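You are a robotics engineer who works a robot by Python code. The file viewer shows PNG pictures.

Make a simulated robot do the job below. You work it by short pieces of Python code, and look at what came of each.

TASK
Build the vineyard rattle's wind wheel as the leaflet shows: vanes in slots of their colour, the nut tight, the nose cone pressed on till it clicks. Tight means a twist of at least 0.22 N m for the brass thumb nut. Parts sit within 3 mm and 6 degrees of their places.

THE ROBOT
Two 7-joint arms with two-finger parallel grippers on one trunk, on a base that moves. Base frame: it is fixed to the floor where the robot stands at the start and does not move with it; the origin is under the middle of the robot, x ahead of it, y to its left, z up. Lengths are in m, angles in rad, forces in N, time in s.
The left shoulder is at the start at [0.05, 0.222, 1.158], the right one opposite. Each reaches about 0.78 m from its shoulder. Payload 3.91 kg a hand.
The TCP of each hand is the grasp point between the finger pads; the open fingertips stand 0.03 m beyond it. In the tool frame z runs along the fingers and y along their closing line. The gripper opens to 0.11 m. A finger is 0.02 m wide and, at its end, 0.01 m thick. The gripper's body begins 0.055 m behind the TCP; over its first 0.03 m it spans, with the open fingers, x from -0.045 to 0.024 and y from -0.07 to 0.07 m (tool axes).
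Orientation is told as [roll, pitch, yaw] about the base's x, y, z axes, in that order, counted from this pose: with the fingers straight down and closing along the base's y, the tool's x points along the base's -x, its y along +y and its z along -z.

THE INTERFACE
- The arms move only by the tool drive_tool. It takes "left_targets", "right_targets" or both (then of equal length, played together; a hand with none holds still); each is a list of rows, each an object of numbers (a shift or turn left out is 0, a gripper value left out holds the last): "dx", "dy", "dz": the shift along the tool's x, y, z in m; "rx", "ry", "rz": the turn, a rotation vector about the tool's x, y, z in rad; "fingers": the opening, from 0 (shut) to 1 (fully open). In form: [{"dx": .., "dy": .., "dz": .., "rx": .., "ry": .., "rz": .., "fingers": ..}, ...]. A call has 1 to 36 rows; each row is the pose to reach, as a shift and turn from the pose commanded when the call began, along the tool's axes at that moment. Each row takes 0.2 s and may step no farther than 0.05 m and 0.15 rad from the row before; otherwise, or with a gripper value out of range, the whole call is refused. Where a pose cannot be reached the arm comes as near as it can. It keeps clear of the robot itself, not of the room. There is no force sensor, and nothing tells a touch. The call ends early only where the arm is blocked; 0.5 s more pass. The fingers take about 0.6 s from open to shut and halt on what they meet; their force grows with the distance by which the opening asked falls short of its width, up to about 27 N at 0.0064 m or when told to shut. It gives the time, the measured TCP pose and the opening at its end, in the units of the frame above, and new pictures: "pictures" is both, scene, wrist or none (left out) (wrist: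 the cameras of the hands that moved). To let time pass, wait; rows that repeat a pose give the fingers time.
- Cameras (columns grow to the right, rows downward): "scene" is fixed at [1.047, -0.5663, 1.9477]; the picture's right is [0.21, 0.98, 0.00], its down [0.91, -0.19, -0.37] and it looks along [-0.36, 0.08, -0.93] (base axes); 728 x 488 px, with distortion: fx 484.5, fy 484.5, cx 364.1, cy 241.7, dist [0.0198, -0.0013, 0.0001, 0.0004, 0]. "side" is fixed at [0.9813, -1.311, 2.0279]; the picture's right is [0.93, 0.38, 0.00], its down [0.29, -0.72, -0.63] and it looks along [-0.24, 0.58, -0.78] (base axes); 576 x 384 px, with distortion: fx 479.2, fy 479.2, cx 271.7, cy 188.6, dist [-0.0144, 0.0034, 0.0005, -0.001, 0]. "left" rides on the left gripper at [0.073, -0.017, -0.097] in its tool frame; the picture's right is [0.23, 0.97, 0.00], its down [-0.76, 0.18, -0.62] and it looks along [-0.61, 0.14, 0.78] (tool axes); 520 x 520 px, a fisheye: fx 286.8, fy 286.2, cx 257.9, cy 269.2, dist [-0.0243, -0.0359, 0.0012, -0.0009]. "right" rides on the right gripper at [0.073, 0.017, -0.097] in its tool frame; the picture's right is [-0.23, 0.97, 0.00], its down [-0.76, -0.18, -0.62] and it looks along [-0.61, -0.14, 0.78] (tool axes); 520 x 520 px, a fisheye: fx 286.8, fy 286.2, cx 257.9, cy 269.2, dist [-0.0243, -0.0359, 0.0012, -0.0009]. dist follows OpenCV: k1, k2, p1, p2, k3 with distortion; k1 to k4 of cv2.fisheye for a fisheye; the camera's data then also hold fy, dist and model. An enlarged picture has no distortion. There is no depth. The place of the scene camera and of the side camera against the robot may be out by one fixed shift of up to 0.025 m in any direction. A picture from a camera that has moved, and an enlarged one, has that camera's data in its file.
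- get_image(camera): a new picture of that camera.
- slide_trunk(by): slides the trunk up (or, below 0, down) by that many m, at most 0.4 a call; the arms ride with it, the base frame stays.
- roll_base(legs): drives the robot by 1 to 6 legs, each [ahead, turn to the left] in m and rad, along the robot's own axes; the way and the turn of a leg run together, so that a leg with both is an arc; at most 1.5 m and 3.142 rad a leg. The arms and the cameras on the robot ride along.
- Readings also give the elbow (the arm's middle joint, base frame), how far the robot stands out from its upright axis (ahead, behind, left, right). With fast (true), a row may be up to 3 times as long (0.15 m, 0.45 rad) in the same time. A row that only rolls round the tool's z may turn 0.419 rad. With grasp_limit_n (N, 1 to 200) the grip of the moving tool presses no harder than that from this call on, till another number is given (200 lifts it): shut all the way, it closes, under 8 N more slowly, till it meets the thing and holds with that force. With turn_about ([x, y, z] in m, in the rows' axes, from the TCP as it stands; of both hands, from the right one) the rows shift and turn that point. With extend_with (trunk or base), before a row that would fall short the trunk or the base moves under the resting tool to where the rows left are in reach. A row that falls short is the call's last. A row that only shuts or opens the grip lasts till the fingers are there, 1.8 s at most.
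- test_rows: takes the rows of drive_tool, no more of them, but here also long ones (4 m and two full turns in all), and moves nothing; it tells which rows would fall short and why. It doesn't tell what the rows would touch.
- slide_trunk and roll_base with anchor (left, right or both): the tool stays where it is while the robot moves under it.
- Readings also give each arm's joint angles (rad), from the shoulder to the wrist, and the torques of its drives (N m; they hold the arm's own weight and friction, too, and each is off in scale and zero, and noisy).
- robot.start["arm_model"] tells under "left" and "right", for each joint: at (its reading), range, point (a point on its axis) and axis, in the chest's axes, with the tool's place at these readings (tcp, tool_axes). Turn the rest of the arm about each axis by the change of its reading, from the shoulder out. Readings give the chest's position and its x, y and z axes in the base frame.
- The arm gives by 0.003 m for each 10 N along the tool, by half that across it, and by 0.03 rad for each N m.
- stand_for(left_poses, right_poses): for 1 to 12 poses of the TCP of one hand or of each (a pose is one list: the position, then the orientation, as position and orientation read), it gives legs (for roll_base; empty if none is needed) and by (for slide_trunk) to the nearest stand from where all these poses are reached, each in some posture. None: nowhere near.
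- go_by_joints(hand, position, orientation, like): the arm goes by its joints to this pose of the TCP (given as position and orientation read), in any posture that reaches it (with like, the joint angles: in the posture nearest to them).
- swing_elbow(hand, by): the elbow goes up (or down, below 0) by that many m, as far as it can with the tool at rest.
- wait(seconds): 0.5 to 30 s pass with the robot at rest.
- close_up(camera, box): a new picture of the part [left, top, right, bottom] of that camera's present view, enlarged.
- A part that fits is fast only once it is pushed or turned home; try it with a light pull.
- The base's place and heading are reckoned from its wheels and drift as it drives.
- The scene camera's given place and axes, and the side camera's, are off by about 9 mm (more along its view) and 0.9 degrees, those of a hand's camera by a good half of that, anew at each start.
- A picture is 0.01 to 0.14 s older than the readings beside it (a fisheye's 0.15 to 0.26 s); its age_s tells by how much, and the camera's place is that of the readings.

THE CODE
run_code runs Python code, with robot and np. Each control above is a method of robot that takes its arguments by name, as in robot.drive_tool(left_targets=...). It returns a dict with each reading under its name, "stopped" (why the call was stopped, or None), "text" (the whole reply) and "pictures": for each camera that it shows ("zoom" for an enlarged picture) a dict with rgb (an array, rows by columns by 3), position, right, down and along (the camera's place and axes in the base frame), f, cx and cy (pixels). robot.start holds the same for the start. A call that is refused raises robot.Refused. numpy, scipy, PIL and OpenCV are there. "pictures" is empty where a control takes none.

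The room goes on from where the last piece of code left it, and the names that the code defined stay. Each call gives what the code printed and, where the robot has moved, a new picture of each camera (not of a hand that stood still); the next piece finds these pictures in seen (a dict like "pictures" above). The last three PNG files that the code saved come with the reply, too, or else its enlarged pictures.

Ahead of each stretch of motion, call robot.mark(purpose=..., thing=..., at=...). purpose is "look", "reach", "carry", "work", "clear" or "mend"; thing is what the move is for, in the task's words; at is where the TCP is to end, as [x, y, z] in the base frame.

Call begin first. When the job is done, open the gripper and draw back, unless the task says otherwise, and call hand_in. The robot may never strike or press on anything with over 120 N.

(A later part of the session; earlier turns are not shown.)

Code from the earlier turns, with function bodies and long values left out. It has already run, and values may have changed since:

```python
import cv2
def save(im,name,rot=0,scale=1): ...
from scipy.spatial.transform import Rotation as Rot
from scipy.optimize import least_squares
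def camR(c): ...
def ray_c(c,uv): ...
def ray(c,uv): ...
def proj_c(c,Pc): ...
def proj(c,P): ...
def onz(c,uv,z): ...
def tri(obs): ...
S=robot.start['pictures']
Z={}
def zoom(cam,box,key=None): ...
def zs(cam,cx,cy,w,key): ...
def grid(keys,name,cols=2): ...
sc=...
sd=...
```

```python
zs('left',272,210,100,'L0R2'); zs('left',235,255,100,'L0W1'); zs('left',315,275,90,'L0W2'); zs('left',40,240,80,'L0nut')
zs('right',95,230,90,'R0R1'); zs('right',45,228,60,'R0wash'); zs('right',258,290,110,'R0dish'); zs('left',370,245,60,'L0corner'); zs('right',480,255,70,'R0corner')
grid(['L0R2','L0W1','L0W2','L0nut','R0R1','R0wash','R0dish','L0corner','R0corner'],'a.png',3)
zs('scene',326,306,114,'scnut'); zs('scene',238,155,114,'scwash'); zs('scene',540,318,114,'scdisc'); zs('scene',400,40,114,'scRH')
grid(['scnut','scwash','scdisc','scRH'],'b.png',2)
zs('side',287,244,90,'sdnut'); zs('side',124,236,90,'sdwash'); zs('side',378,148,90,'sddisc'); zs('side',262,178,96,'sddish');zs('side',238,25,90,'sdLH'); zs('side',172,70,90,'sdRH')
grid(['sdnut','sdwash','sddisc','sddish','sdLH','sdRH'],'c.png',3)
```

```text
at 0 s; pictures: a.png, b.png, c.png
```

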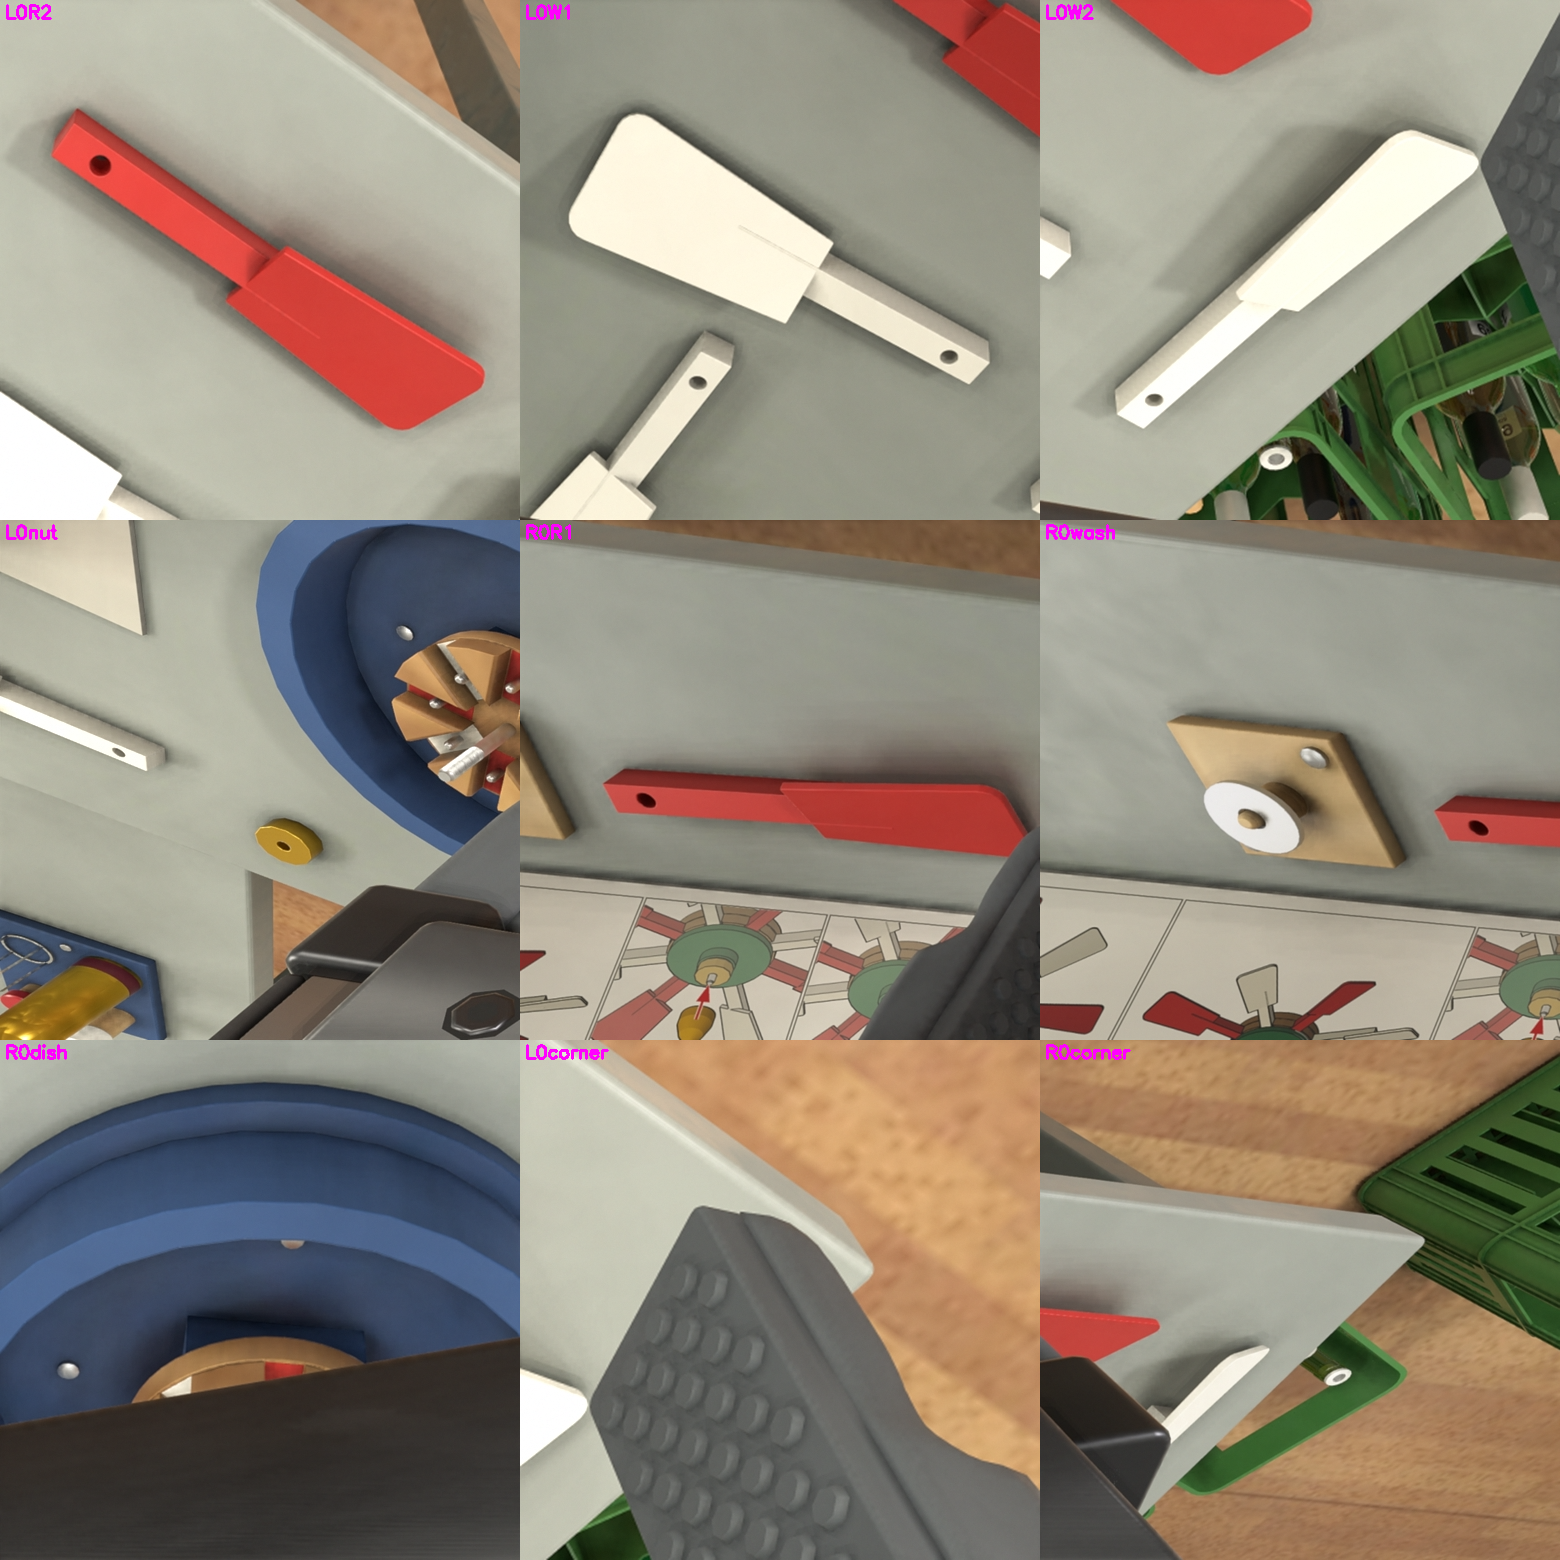

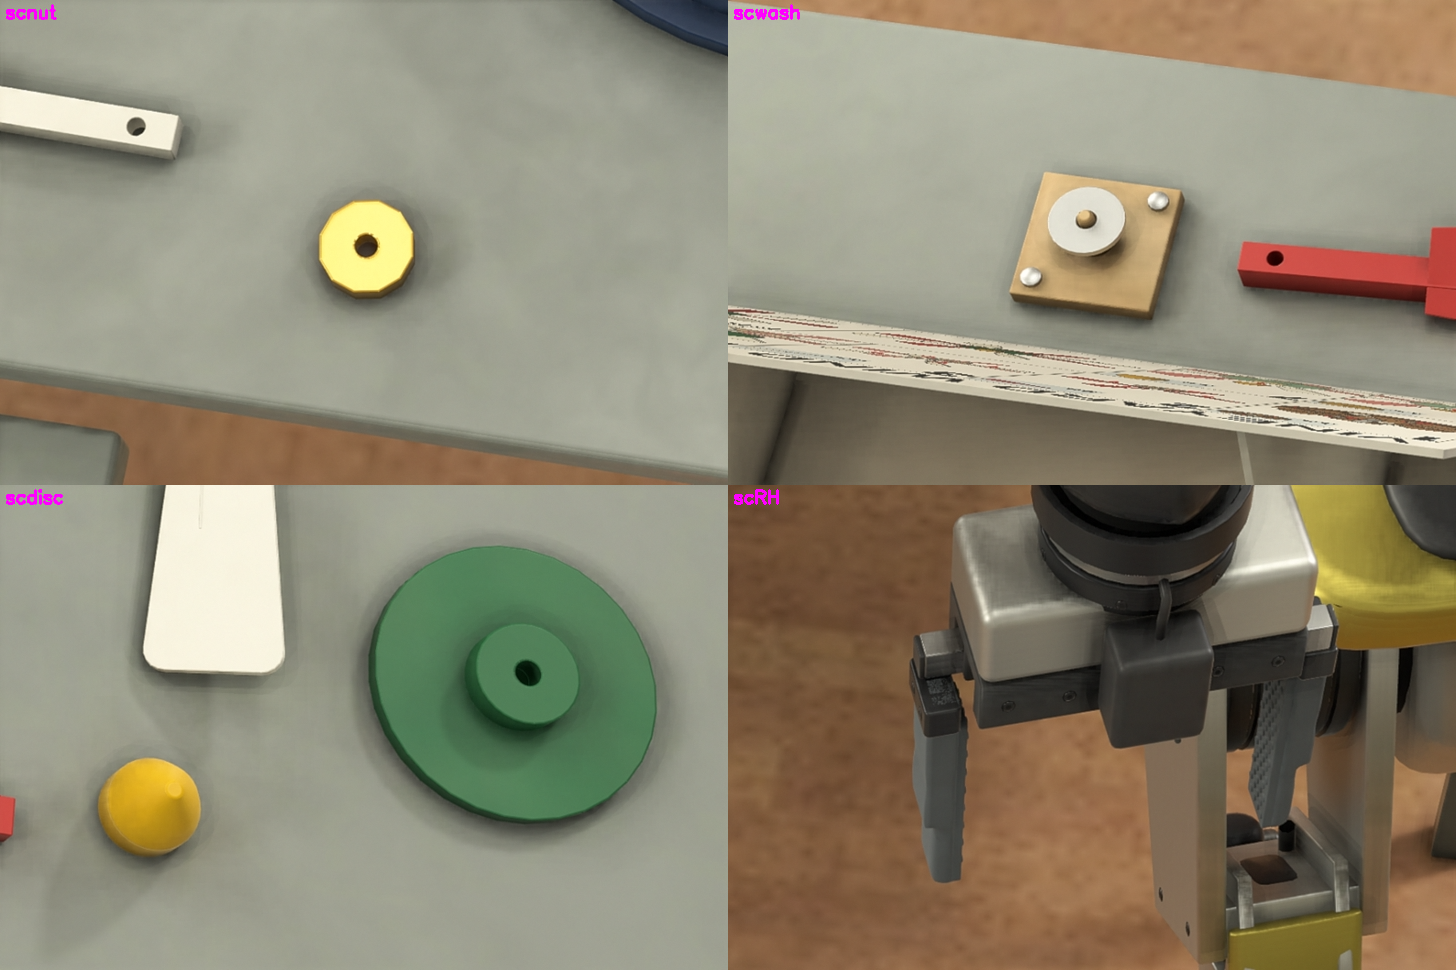

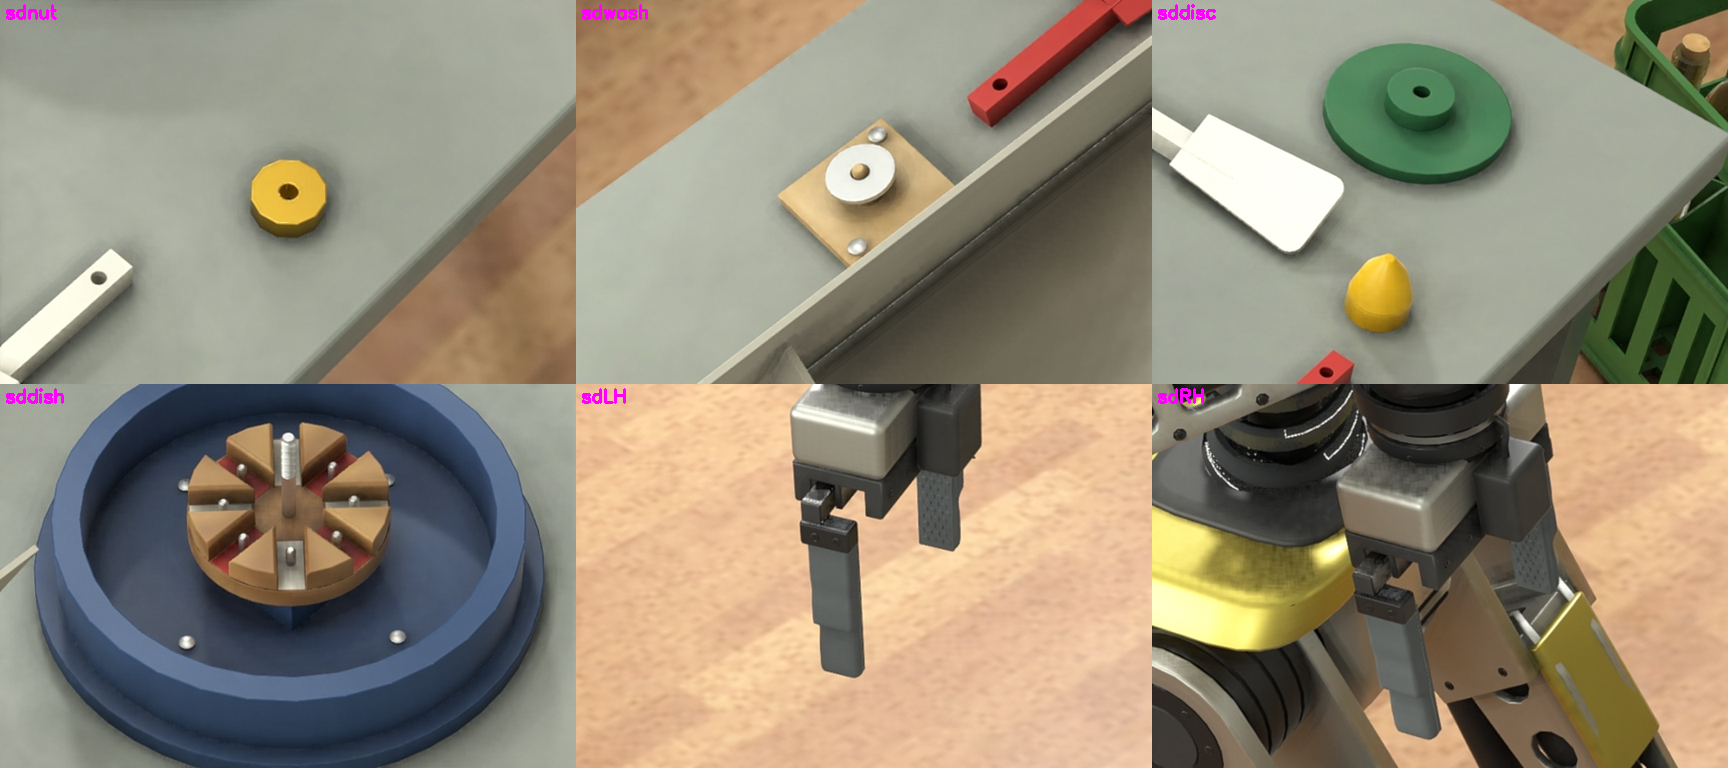

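```python
def blob(key,uv,r=14,dark=True,ch=None):
    im=Z[key]['rgb'].astype(float); g=im.max(2) if ch is None else im[...,ch]
    if not dark: g=-im.min(2)
    u,v=int(round(uv[0])),int(round(uv[1]))
    y0,x0=max(v-r,0),max(u-r,0)
    p=g[y0:v+r+1,x0:u+r+1]
    c=p[v-y0-2:v-y0+3,u-x0-2:u-x0+3].mean()
    yy,xx=np.mgrid[:p.shape[0],:p.shape[1]]
    rr=np.hypot(yy-(v-y0),xx-(u-x0))
    bg=np.percentile(p[(rr>r*0.7)&(rr<r)],60)
    m=(p<(c*0.35+bg*0.65)).astype(np.uint8)
    n,lab=cv2.connectedComponents(m,connectivity=4); l=lab[v-y0,u-x0]
    mm=(lab==l)
    cs,_=cv2.findContours(mm.astype(np.uint8),cv2.RETR_EXTERNAL,cv2.CHAIN_APPROX_NONE)
    hull=cv2.convexHull(cs[0]); M=cv2.moments(hull)
    if l==0 or M['m00']==0: return np.array(uv,float)
    q=np.array([M['m10']/M['m00']+x0,M['m01']/M['m00']+y0])
    return q if np.linalg.norm(q-uv)<2.5 else np.array(uv,float)
OBS=[]
def ob(key,name,uv,off=(0,0),ref=False,r=14,s=1.0):
    uv=np.array(uv,float)-off
    if ref: uv=blob(key,uv,r)
    OBS.append((key,name,uv,s))
# holes
ob('scR1','R1',(196,227),ref=1);ob('scR2','R2',(921,205),(728,0),1);ob('scR3','R3',(563,770),(0,485),1);ob('scR4','R4',(1280,704),(728,485),1)
ob('scW1','W1',(550,273),ref=1);ob('scW2','W2',(1087,411),(728,0),1);ob('scW3','W3',(371,546),(0,485),1);ob('scW4','W4',(1284,764),(728,485),1)
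ob('sdR1','R1',(174,282),ref=1,r=11);ob('sdR2','R2',(774,257),(576,0),1,10);ob('sdR3','R3',(1537,104),(1152,0),1,10);ob('sdR4','R4',(392,432),(0,384),1,12)
ob('sdW1','W1',(957,510),(576,384),1,10);ob('sdW2','W2',(1536,632),(1152,384),1,10);ob('sdW3','W3',(174,890),(0,768),1,10);ob('sdW4','W4',(987,854),(576,768),1,11)
ob('L0R2','R2',(100,165),ref=1);ob('L0W1','W1',(948,356),(520,0),1);ob('L0W1','W3',(697,381),(520,0),1);ob('L0W2','W2',(1154,399),(1040,0),1)
ob('L0nut','W4',(118,751),(0,520),1,10);ob('L0nut','nut',(283,846),(0,520),1,10);ob('R0R1','R1',(646,799),(520,520),1)
ob('scnut','nut',(366,245));ob('sdnut','nut',(288,191))
ob('scdisc','disc',(528,672),(0,485),1,18);ob('sddisc','disc',(1421,91),(1152,0),1)
ob('scdisc','cone',(174,790),(0,485),s=2);ob('sddisc','cone',(1389,258),(1152,0),s=2)
ob('scwash','wash',(1086.5,220),(728,0));ob('sdwash','wash',(860,173),(576,0));ob('R0wash','wash',(1252,817.5),(1040,520))
ob('scwash','wr1',(1158,200.5),(728,0));ob('sdwash','wr1',(877,134),(576,0));ob('R0wash','wr1',(1313.5,757),(1040,520))
ob('scwash','wr2',(1030.5,276),(728,0));ob('sdwash','wr2',(857,246),(576,0))
# crease ends
ob('scR1','R1c',(431,262));ob('sdR1','R1c',(339,162));ob('R0R1','R1c',(891,828),(520,520),s=2)
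ob('scR2','R2c',(1164,261),(728,0));ob('sdR2','R2c',(902,182),(576,0));ob('L0R2','R2c',(319,337),s=2)
# dish rivets
ob('schub','dN',(382,75));ob('schub','dR',(98,267));ob('schub','dL',(604.5,338))
ob('sddish','dR',(187,642),(0,384));ob('sddish','dF',(398,636.5),(0,384))
ob('L0hub','dN',(403,90));ob('L0hub','dR',(144,147));ob('R0dish','dR',(68,1370),(0,1040))
# stud top and pins (k: 0 = towards robot, counted anticlockwise seen from above)
ob('schub','stud',(373,168));ob('sidehub','stud',(288.5,85));ob('L0hub','stud',(206,370))
for k,uv in enumerate([(375.5,135),(290.5,154),(246,223),(269,302),(345.5,346),(433,325),(477,255),(453,176)]): ob('schub','p%d'%k,uv,s=1.5)
for k,uv in {0:(214.5,132),1:(185,187),2:(217,243),3:(293,264),4:(367,238),5:(394.5,182),6:(360.5,128),}.items(): ob('sidehub','p%d'%((k+0)%8),uv,s=1.5)
for o in OBS[:25]: print(o)
```

```text
('scR1', 'R1', array([196.0424, 226.4727]), 1.0)
('scR2', 'R2', array([192.9859, 205.2519]), 1.0)
('scR3', 'R3', array([562.7638, 285.2198]), 1.0)
('scR4', 'R4', array([551.9614, 218.7478]), 1.0)
('scW1', 'W1', array([549.9978, 273.1344]), 1.0)
('scW2', 'W2', array([359.0833, 410.5361]), 1.0)
('scW3', 'W3', array([371.4045,  60.7068]), 1.0)
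('scW4', 'W4', array([556.472 , 279.0304]), 1.0)
('sdR1', 'R1', array([174.2736, 281.9654]), 1.0)
('sdR2', 'R2', array([197.6336, 256.9095]), 1.0)
('sdR3', 'R3', array([385.4003, 103.9474]), 1.0)
('sdR4', 'R4', array([392.3298,  48.142 ]), 1.0)
('sdW1', 'W1', array([380.9472, 126.5156]), 1.0)
('sdW2', 'W2', array([383.6539, 248.4148]), 1.0)
('sdW3', 'W3', array([173.9362, 122.0391]), 1.0)
('sdW4', 'W4', array([411.4262,  86.3261]), 1.0)
('L0R2', 'R2', array([ 99.9702, 164.8662]), 1.0)
('L0W1', 'W1', array([428.5822, 356.4527]), 1.0)
('L0W1', 'W3', array([177.4491, 382.179 ]), 1.0)
('L0W2', 'W2', array([113.6484, 399.4287]), 1.0)
('L0nut', 'W4', array([118.2587, 231.944 ]), 1.0)
('L0nut', 'nut', array([282.9948, 325.4479]), 1.0)
('R0R1', 'R1', array([125.854 , 279.9833]), 1.0)
('scnut', 'nut', array([366., 245.]), 1.0)
('sdnut', 'nut', array([288., 191.]), 1.0)
at 0 s; pictures: none, as the robot has not moved
```

```python
CAMS=['scene','side','left','right']
CORR={c:np.zeros(6) for c in CAMS}
def corr(c,p=None):
    p=CORR[c['cam']] if p is None else p
    R=camR(c); R2=R@Rot.from_rotvec(p[3:]).as_matrix()
    d=dict(c); d['position']=c['position']+R@p[:3]; d['right'],d['down'],d['along']=R2.T
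    return d
for k in S: S[k]['cam']=k
PTS={}
EXTRA=[]
def bundle(verbose=True):
    names=sorted({o[1] for o in OBS})
    for n in names:
        if n not in PTS:
            oo=[(corr(Z[o[0]]),o[2]) for o in OBS if o[1]==n]
            PTS[n]=tri(oo)[0] if len({o[0][:2] for o in OBS if o[1]==n})>1 else onz(oo[0][0],oo[0][1],0.85)[0]
    idx={n:i for i,n in enumerate(names)}
    rays=[ray_c(Z[o[0]],o[2])[0] for o in OBS]; Rs={k:camR(Z[k]) for k in {o[0] for o in OBS}}
    def f(x,det=False):
        cp=x[:24].reshape(4,6); sh=x[24:27]; P=x[27:].reshape(-1,3); res=[]
        Rc=[Rot.from_rotvec(cp[i,3:]).as_matrix() for i in range(4)]
        for o,d in zip(OBS,rays):
            c=Z[o[0]]; i=CAMS.index(c['cam']); R=Rs[o[0]]
            v=Rc[i].T@(R.T@(P[idx[o[1]]]-c['position'])-cp[i,:3]); L=np.linalg.norm(v)
            e=np.cross(v/L,d)*L
            sg=(0.0004 if i<2 else 0.0007)*o[3]
            if det: print(o[0],o[1],np.round(np.linalg.norm(e)*1000,2),end='; ')
            res.append(e/sg)
        for i in range(4):
            if i<2:
                R=camR(S[CAMS[i]]); res.append((cp[i,:3]-R.T@sh)/[0.005,0.005,0.009]); res.append(cp[i,3:]/0.010)
            else: res.append(cp[i,:3]/0.003); res.append(cp[i,3:]/0.0055)
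        res.append(sh/0.012)
        D={n:P[idx[n]] for n in names}
        for g in EXTRA: res.append(np.atleast_1d(g(D)))
        res.append((P[:,2]-0.85)/1.0)
        return np.concatenate(res)
    x0=np.r_[np.concatenate([CORR[c] for c in CAMS]),np.zeros(3),np.concatenate([PTS[n] for n in names])]
    s=least_squares(f,x0,loss='soft_l1',f_scale=2.5,x_scale=0.001)
    for i,c in enumerate(CAMS): CORR[c]=s.x[6*i:6*i+6]
    for n in names: PTS[n]=s.x[27:].reshape(-1,3)[idx[n]]
    if verbose:
        f(s.x,True); print(); print('cost',s.cost,CORR,'shift',s.x[24:27])
        C=np.linalg.inv(s.jac.T@s.jac); sd_=np.sqrt(np.diag(C))[27:].reshape(-1,3)
        for n in names: print(n,PTS[n],sd_[idx[n]]*1000)
VN=['R1','R2','R3','R4','W1','W2','W3','W4']
EXTRA.append(lambda D:(np.array([D[n][2] for n in VN])-np.mean([D[n][2] for n in VN]))/0.0002)
EXTRA.append(lambda D:(np.array([D['p%d'%k][2] for k in range(8)])-np.mean([D['p%d'%k][2] for k in range(8)]))/0.0002)
EXTRA.append(lambda D:(np.array([D[n][2] for n in ['dN','dR','dL','dF']])-np.mean([D[n][2] for n in ['dN','dR','dL','dF']]))/0.0002)
bundle()
```

```text
scR1 R1 0.09; scR2 R2 0.03; scR3 R3 0.07; scR4 R4 0.11; scW1 W1 0.01; scW2 W2 0.08; scW3 W3 0.09; scW4 W4 0.03; sdR1 R1 0.1; sdR2 R2 0.04; sdR3 R3 0.07; sdR4 R4 0.1; sdW1 W1 0.04; sdW2 W2 0.13; sdW3 W3 0.1; sdW4 W4 0.06; L0R2 R2 0.13; L0W1 W1 0.09; L0W1 W3 0.03; L0W2 W2 0.32; L0nut W4 0.12; L0nut nut 0.22; R0R1 R1 0.23; scnut nut 0.03; sdnut nut 0.07; scdisc disc 0.0; sddisc disc 0.0; scdisc cone 0.01; sddisc cone 0.01; scwash wash 0.17; sdwash wash 0.16; R0wash wash 0.24; scwash wr1 0.07; sdwash wr1 0.02; R0wash wr1 0.21; scwash wr2 0.1; sdwash wr2 0.1; scR1 R1c 0.16; sdR1 R1c 0.12; R0R1 R1c 0.69; scR2 R2c 0.26; sdR2 R2c 0.26; L0R2 R2c 0.46; schub dN 0.06; schub dR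 0.06; schub dL 0.0; sddish dR 0.08; sddish dF 0.0; L0hub dN 0.21; L0hub dR 0.1; R0dish dR 0.24; schub stud 0.14; sidehub stud 0.16; L0hub stud 0.23; schub p0 0.08; schub p1 0.11; schub p2 0.14; schub p3 0.05; schub p4 0.32; schub p5 0.04; schub p6 0.16; schub p7 0.0; sidehub p0 0.09; sidehub p1 0.11; sidehub p2 0.14; sidehub p3 0.05; sidehub p4 0.4; sidehub p5 0.05; sidehub p6 0.16; 
cost 6.974454167874909 {'scene': array([ 0.0041, -0.0051,  0.0119, -0.0062,  0.0025, -0.0009]), 'side': array([ 0.0001,  0.0099,  0.0084, -0.0002,  0.0091, -0.002 ]), 'left': array([-0.0014,  0.0001,  0.0009,  0.001 , -0.005 , -0.0068]), 'right': array([ 0.0009, -0.    , -0.0016, -0.0012, -0.0002,  0.0043])} shift [-0.0031  0.002  -0.0099]
R1 [ 0.3166 -0.6692  0.8093] [2.9246 4.4056 4.1899]
R1c [ 0.3537 -0.5757  0.8092] [2.8257 3.8225 4.2375]
R2 [ 0.5049 -0.0875  0.8093] [3.1267 2.7241 4.1884]
R2c [0.5504 0.0023 0.8087] [3.4031 3.1743 4.3213]
R3 [ 0.8816 -0.2514  0.8093] [5.1722 3.0979 4.1899]
R4 [ 0.577  -0.8318  0.8093] [3.9037 5.4652 4.1925]
W1 [0.6687 0.0001 0.8093] [3.9607 3.2107 4.1917]
W2 [0.7316 0.0682 0.8093] [4.3738 3.6241 4.1941]
W3 [ 0.7057 -0.0945  0.8093] [4.1046 2.9201 4.1908]
W4 [ 0.6873 -0.664   0.8093] [4.2087 4.4306 4.1898]
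cone [ 0.8937 -0.1861  0.8358] [5.2875 3.4187 4.6088]
dF [ 0.6554 -0.3986  0.8093] [3.8079 3.0813 4.1292]
dL [ 0.6085 -0.2953  0.8093] [3.524  2.7141 4.1292]
dN [ 0.505  -0.3416  0.8093] [3.0373 2.7316 4.1259]
dR [ 0.5518 -0.4451  0.8093] [3.2861 3.1344 4.1225]
disc [ 0.8768 -0.0377  0.816 ] [5.1906 3.5137 4.37  ]
nut [ 0.7501 -0.5873  0.8073] [4.5039 4.0452 4.2648]
p0 [ 0.5478 -0.358   0.8589] [3.2687 2.8607 3.8854]
p1 [ 0.5485 -0.3848  0.8589] [3.2819 2.9508 3.8853]
p2 [ 0.5682 -0.4033  0.8589] [3.3804 3.0331 3.8853]
p3 [ 0.595  -0.4024  0.8589] [3.51   3.0498 3.8852]
p4 [ 0.6136 -0.383   0.8589] [3.5964 2.9981 3.8852]
p5 [ 0.6126 -0.356   0.8589] [3.581  2.9085 3.8853]
p6 [ 0.593  -0.3376  0.8589] [3.4768 2.8374 3.8854]
p7 [ 0.5662 -0.3382  0.8589] [3.3848 2.8308 3.8868]
stud [ 0.5802 -0.3702  0.9076] [3.3688 2.8703 3.5508]
wash [ 0.2885 -0.7428  0.8193] [3.0446 4.9059 4.2152]
wr1 [ 0.2756 -0.7141  0.8049] [3.0006 4.7197 4.2967]
wr2 [ 0.3013 -0.7711  0.8051] [3.1358 5.0859 4.3794]
at 0 s; pictures: none, as the robot has not moved
```

```python
R0=np.diag([-1.,1,-1])
def toolR(o): return Rot.from_euler('xyz',o).as_matrix()@R0
def rpy(R): return Rot.from_matrix(R@R0.T).as_euler('xyz')
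def overlay(z,polys,pts=(),scale=1,cor=True):
    c=corr(z) if cor else z
    im=cv2.resize(z['rgb'],None,fx=scale,fy=scale,interpolation=cv2.INTER_CUBIC).copy()
    for P in polys:
        uv=(proj(c,np.array(P))+0.5)*scale-0.5
        if np.abs(uv).max()<1e5: cv2.polylines(im,[np.round(uv*16).astype(np.int32)],False,(0,255,255),1,cv2.LINE_AA,4)
    for P in pts:
        uv=(proj(c,np.array(P))[0]+0.5)*scale-0.5
        if np.abs(uv).max()<1e5: cv2.circle(im,tuple(int(a) for a in np.round(uv*16)),32,(255,0,255),-1,cv2.LINE_AA,4)
    return im
def fingers(p,R,op):
    L=[]
    for s in (1,-1):
        y0=s*op/2;y1=s*(op/2+0.01)
        L.append([p+R@np.array(q) for q in [(0.01,y0,-0.02),(0.01,y0,0.03),(-0.01,y0,0.03),(-0.01,y0,-0.02)]])
        L.append([p+R@np.array(q) for q in [(0.01,y0,0.03),(0.01,y1,0.03),(-0.01,y1,0.03),(-0.01,y0,0.03)]])
    return L
def mosaic(ims,name,cols=2):
    h=max(i.shape[0] for i in ims); w=max(i.shape[1] for i in ims)
    rows=(len(ims)+cols-1)//cols
    G=np.zeros((rows*h,cols*w,3),np.uint8)
    for n,i in enumerate(ims): G[n//cols*h:n//cols*h+i.shape[0],n%cols*w:n%cols*w+i.shape[1]]=i
    save(G,name)
pL=np.array([0.395,-0.08,1.1505]);pR=np.array([0.2697,-0.3001,1.0803])
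zs('scene',555,45,114,'scLH')
F=fingers(pL,R0,0.11)+fingers(pR,R0,0.11)
mosaic([overlay(Z[k],F) for k in ['scRH','scLH','sdRH','sdLH']],'a.png')
zs('left',135,210,80,'L0f1');zs('left',375,260,80,'L0f2');zs('right',140,258,80,'R0f1');zs('right',378,212,80,'R0f2')
def tool_from_cam(z):
    s=-1 if z['cam']=='left' else 1
    return None
mosaic([overlay(Z[k],fingers(pL if k[0]=='L' else pR,R0,0.11),scale=1.5) for k in ['L0f1','L0f2','R0f1','R0f2']],'b.png')
```

```text
at 0 s; pictures: a.png, b.png
```

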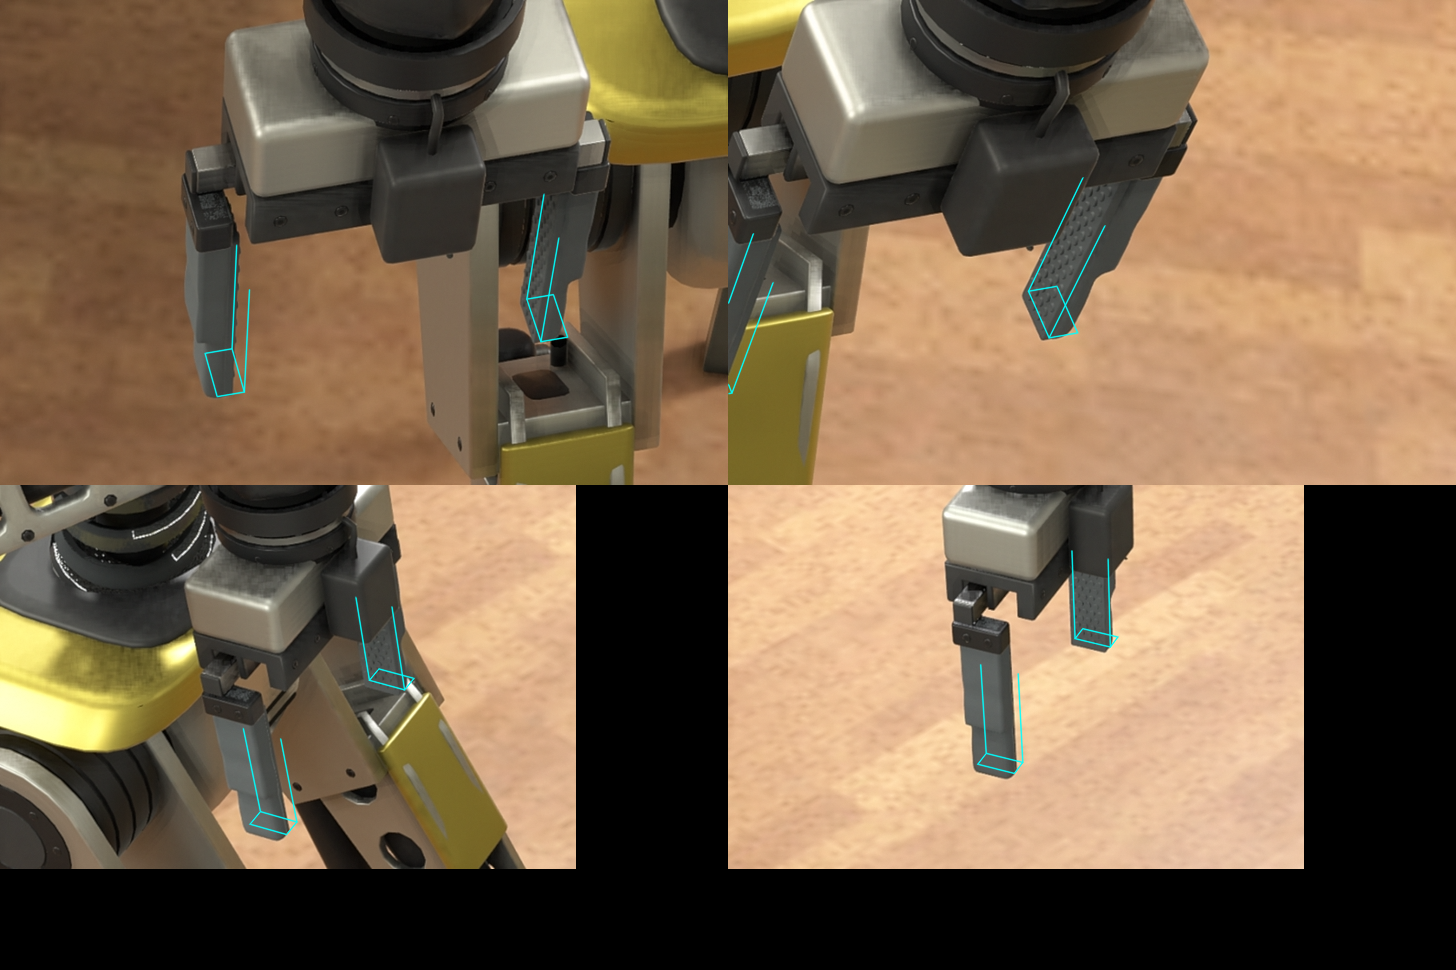

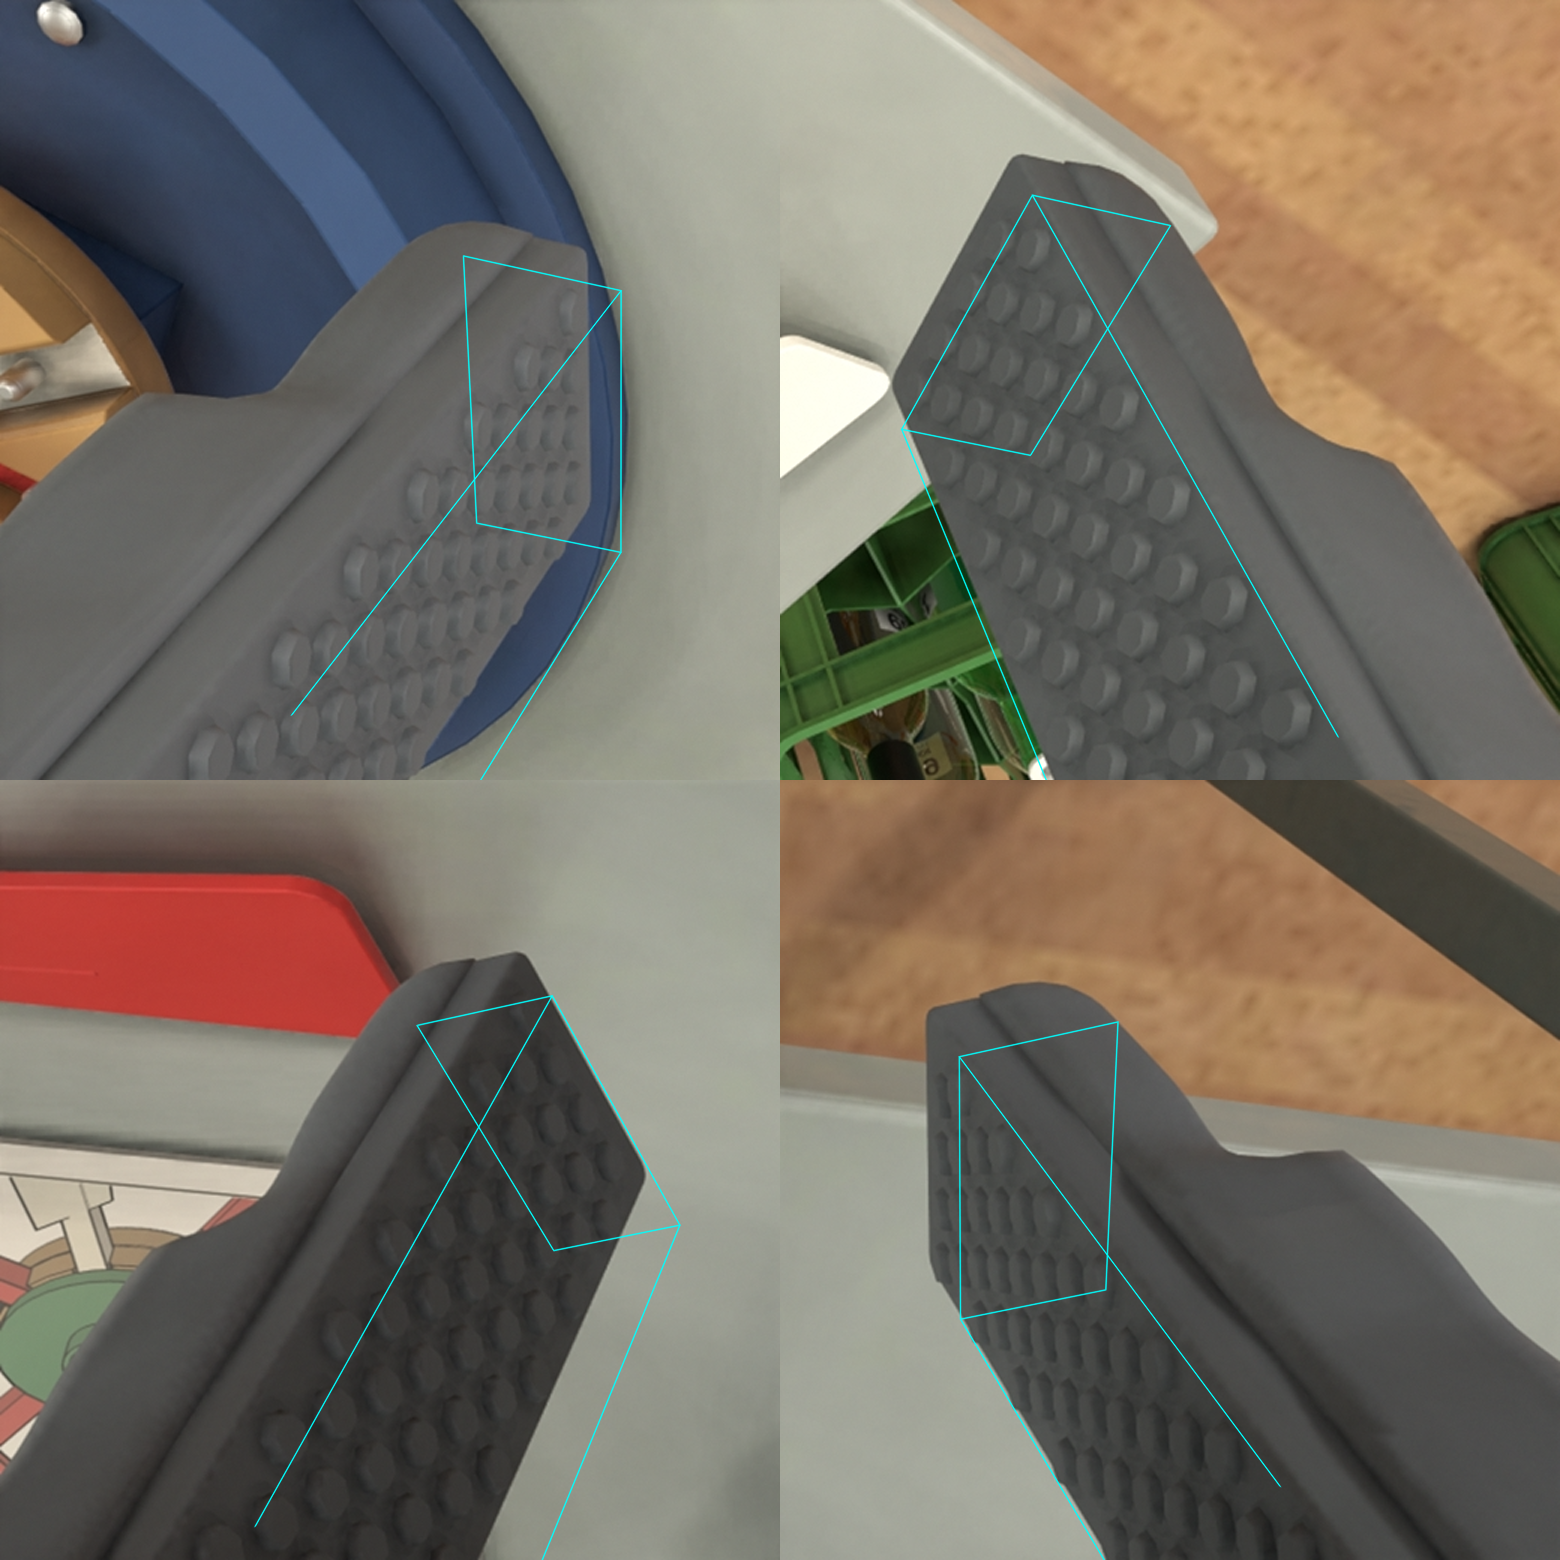

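```python
KNOWN={}
def known(name,P,s): KNOWN[name]=(np.array(P),s); PTS[name]=np.array(P)
EXTRA.append(lambda D:np.concatenate([(D[n]-P)/s for n,(P,s) in KNOWN.items()]))
MOUNT={'left':np.array([0.073,-0.017,-0.097]),'right':np.array([0.073,0.017,-0.097])}
def mountR(h):
    s=-1 if h=='left' else 1
    m=np.array([0.073,s*0.017]); 
    r=np.array([-s*0.2286,0.9735,0]); d=np.array([-0.7612,-s*0.1790,-0.6234]); a=np.cross(r,d)
    return camR({'right':r,'down':d,'along':a})
def tool_of(z):
    R=camR(z)@mountR(z['cam']).T; return z['position']-R@MOUNT[z['cam']],R
for k in ['L0f1','R0f1']:
    p,R=tool_of(Z[k]); print(p,rpy(R))
def fob(key,x,y,uv,hand=None,s=1):
    if hand is None: p,R=tool_of(Z[key]); sg=0.0003
    else: p,R=hand; sg=0.0007
    n='F%s%+.2f%+.3f'%(key,x,y); known(n,p+R@np.array([x,y,0.03]),sg); ob(key,n,uv,s=s)
for key,x,y,uv in [('L0f1',.01,-.055,(588,249)),('L0f1',-.01,-.055,(590,512)),('L0f2',.01,.055,(236,153)),('L0f2',-.01,.055,(110,383)),('R0f1',.01,-.055,(522,171)),('R0f1',-.01,-.055,(648,396)),('R0f2',.01,.055,(146,230)),('R0f2',-.01,.055,(150,492))]:
    fob(key,x,y,np.array(uv)/1.5,s=0.4)
fob('scRH',-.01,.055,(535,340),(pR,R0),2);fob('scRH',.01,.055,(520,298),(pR,R0),2);fob('scRH',-.01,-.055,(233,395),(pR,R0),2)
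fob('scLH',-.01,.055,(315,341),(pL,R0),2);fob('scLH',.01,.055,(294,295),(pL,R0),2)
fob('sdLH',.01,.055,(343,159),(pL,R0),2);fob('sdLH',-.01,.055,(379,167),(pL,R0),2)
bundle()
zoom('side',[30,0,300,180],'sdrob'); zoom('scene',[340,0,600,173],'scrob'); zoom('scene',[80,130,330,297],'scleaf'); zoom('side',[50,160,290,320],'sdleaf')
mosaic([overlay(Z[k],[],scale=s) for k,s in [('sdrob',1.5),('scrob',1.2),('sdleaf',1.5),('scleaf',1.2)]],'a.png')
```

```text
[ 0.395  -0.0792  1.151 ] [-0.0004 -0.     -0.0005]
[ 0.2702 -0.3     1.0802] [ 0.0008 -0.0002 -0.0004]
scR1 R1 0.05; scR2 R2 0.09; scR3 R3 0.03; scR4 R4 0.12; scW1 W1 0.01; scW2 W2 0.06; scW3 W3 0.1; scW4 W4 0.08; sdR1 R1 0.09; sdR2 R2 0.06; sdR3 R3 0.04; sdR4 R4 0.11; sdW1 W1 0.03; sdW2 W2 0.07; sdW3 W3 0.1; sdW4 W4 0.04; L0R2 R2 0.44; L0W1 W1 0.1; L0W1 W3 0.06; L0W2 W2 0.07; L0nut W4 0.25; L0nut nut 0.35; R0R1 R1 0.27; scnut nut 0.07; sdnut nut 0.06; scdisc disc 0.02; sddisc disc 0.02; scdisc cone 0.03; sddisc cone 0.03; scwash wash 0.17; sdwash wash 0.15; R0wash wash 0.22; scwash wr1 0.04; sdwash wr1 0.05; R0wash wr1 0.25; scwash wr2 0.08; sdwash wr2 0.08; scR1 R1c 0.18; sdR1 R1c 0.14; R0R1 R1c 0.75; scR2 R2c 0.25; sdR2 R2c 0.26; L0R2 R2c 0.28; schub dN 0.09; schub dR 0.04; schub dL 0.0; sddish dR 0.06; sddish dF 0.0; L0hub dN 0.26; L0hub dR 0.14; R0dish dR 0.3; schub stud 0.29; sidehub stud 0.18; L0hub stud 0.45; schub p0 0.07; schub p1 0.08; schub p2 0.12; schub p3 0.02; schub p4 0.29; schub p5 0.04; schub p6 0.13; schub p7 0.0; sidehub p0 0.09; sidehub p1 0.08; sidehub p2 0.13; sidehub p3 0.02; sidehub p4 0.38; sidehub p5 0.04; sidehub p6 0.13; L0f1 FL0f1+0.01-0.055 0.17; L0f1 FL0f1-0.01-0.055 0.11; L0f2 FL0f2+0.01+0.055 0.04; L0f2 FL0f2-0.01+0.055 0.29; R0f1 FR0f1+0.01-0.055 0.13; R0f1 FR0f1-0.01-0.055 0.15; R0f2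 FR0f2+0.01+0.055 0.05; R0f2 FR0f2-0.01+0.055 0.09; scRH FscRH-0.01+0.055 0.72; scRH FscRH+0.01+0.055 0.49; scRH FscRH-0.01-0.055 0.57; scLH FscLH-0.01+0.055 0.25; scLH FscLH+0.01+0.055 0.3; sdLH FsdLH+0.01+0.055 0.36; sdLH FsdLH-0.01+0.055 0.29; 
cost 15.232605254327675 {'scene': array([ 0.0067, -0.0084,  0.014 , -0.0079,  0.0033, -0.0016]), 'side': array([ 0.0011,  0.0064,  0.0154,  0.0006,  0.0098, -0.0027]), 'left': array([ 0.0012,  0.0032,  0.0018,  0.0011, -0.0073, -0.007 ]), 'right': array([ 0.0031,  0.0037, -0.0014, -0.0003,  0.0011,  0.0042])} shift [-0.005   0.0061 -0.011 ]
FL0f1+0.01-0.055 [ 0.3851 -0.1343  1.1211] [0.2575 0.2587 0.2908]
FL0f1-0.01-0.055 [ 0.405  -0.1343  1.1211] [0.2559 0.2575 0.2829]
FL0f2+0.01+0.055 [ 0.3851 -0.0242  1.121 ] [0.2524 0.262  0.2824]
FL0f2-0.01+0.055 [ 0.4047 -0.0241  1.1208] [0.2785 0.2613 0.2863]
FR0f1+0.01-0.055 [ 0.2603 -0.3549  1.0502] [0.2585 0.266  0.2845]
FR0f1-0.01-0.055 [ 0.28   -0.355   1.0501] [0.2635 0.2626 0.2811]
FR0f2+0.01+0.055 [ 0.2603 -0.2449  1.0503] [0.2564 0.2563 0.2892]
FR0f2-0.01+0.055 [ 0.2802 -0.2449  1.0502] [0.2623 0.255  0.2851]
FscLH+0.01+0.055 [ 0.3852 -0.0249  1.1204] [0.619  0.6016 0.6318]
FscLH-0.01+0.055 [ 0.4051 -0.0249  1.1205] [0.617  0.6057 0.6321]
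FscRH+0.01+0.055 [ 0.2596 -0.2448  1.0505] [0.6247 0.5897 0.6454]
FscRH-0.01+0.055 [ 0.2795 -0.2447  1.0506] [0.6258 0.6009 0.6539]
FscRH-0.01-0.055 [ 0.2798 -0.3555  1.0501] [0.6302 0.6227 0.6539]
FsdLH+0.01+0.055 [ 0.3851 -0.0251  1.1203] [0.596  0.6567 0.6169]
FsdLH-0.01+0.055 [ 0.4052 -0.025   1.1203] [0.5978 0.6544 0.6124]
R1 [ 0.3194 -0.6648  0.8134] [1.1834 1.5763 1.3499]
R1c [ 0.3561 -0.5718  0.8131] [1.0857 1.3226 1.5423]
R2 [ 0.5061 -0.0857  0.8134] [0.8622 0.7446 1.3489]
R2c [0.5514 0.0035 0.813 ] [1.0116 1.0981 1.6446]
R3 [ 0.8809 -0.2487  0.8134] [1.5477 1.2062 1.3607]
R4 [ 0.5783 -0.8265  0.8134] [1.5202 2.0106 1.3578]
W1 [0.669  0.0015 0.8134] [1.1228 1.0024 1.3547]
W2 [0.7316 0.0693 0.8134] [1.2878 1.1871 1.3584]
W3 [ 0.7059 -0.0926  0.8134] [1.1438 0.9419 1.3559]
W4 [ 0.6878 -0.6596  0.8134] [1.4338 1.588  1.367 ]
cone [ 0.8929 -0.1836  0.8397] [1.6451 1.8897 2.6834]
dF [ 0.6559 -0.3952  0.8132] [1.14   1.1305 1.3467]
dL [ 0.6092 -0.2925  0.8132] [1.0124 0.8694 1.3467]
dN [ 0.5063 -0.3386  0.8132] [0.8772 0.8116 1.3338]
dR [ 0.5529 -0.4417  0.8132] [0.9739 0.9944 1.3287]
disc [ 0.8761 -0.0359  0.82  ] [1.5487 1.5797 1.9383]
nut [ 0.7502 -0.5832  0.8115] [1.4687 1.4689 1.6281]
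p0 [ 0.5489 -0.3551  0.8627] [0.9599 0.9555 1.4062]
p1 [ 0.5496 -0.3818  0.8627] [0.9793 0.9854 1.4061]
p2 [ 0.5692 -0.4002  0.8627] [1.0128 1.0219 1.4062]
p3 [ 0.5959 -0.3992  0.8627] [1.0427 1.0387 1.4062]
p4 [ 0.6143 -0.3799  0.8627] [1.054  1.0358 1.4066]
p5 [ 0.6133 -0.3531  0.8627] [1.0329 1.0033 1.4064]
p6 [ 0.5938 -0.3347  0.8627] [0.9967 0.9708 1.4064]
p7 [ 0.5671 -0.3354  0.8627] [1.0888 0.9928 1.4106]
stud [ 0.581  -0.3671  0.9109] [0.8947 0.8749 1.1575]
wash [ 0.2914 -0.738   0.8231] [1.2954 1.7939 1.4627]
wr1 [ 0.2786 -0.7095  0.8088] [1.2672 1.7268 1.4934]
wr2 [ 0.3041 -0.7661  0.809 ] [1.4507 1.883  1.6947]
at 0 s; pictures: a.png
```

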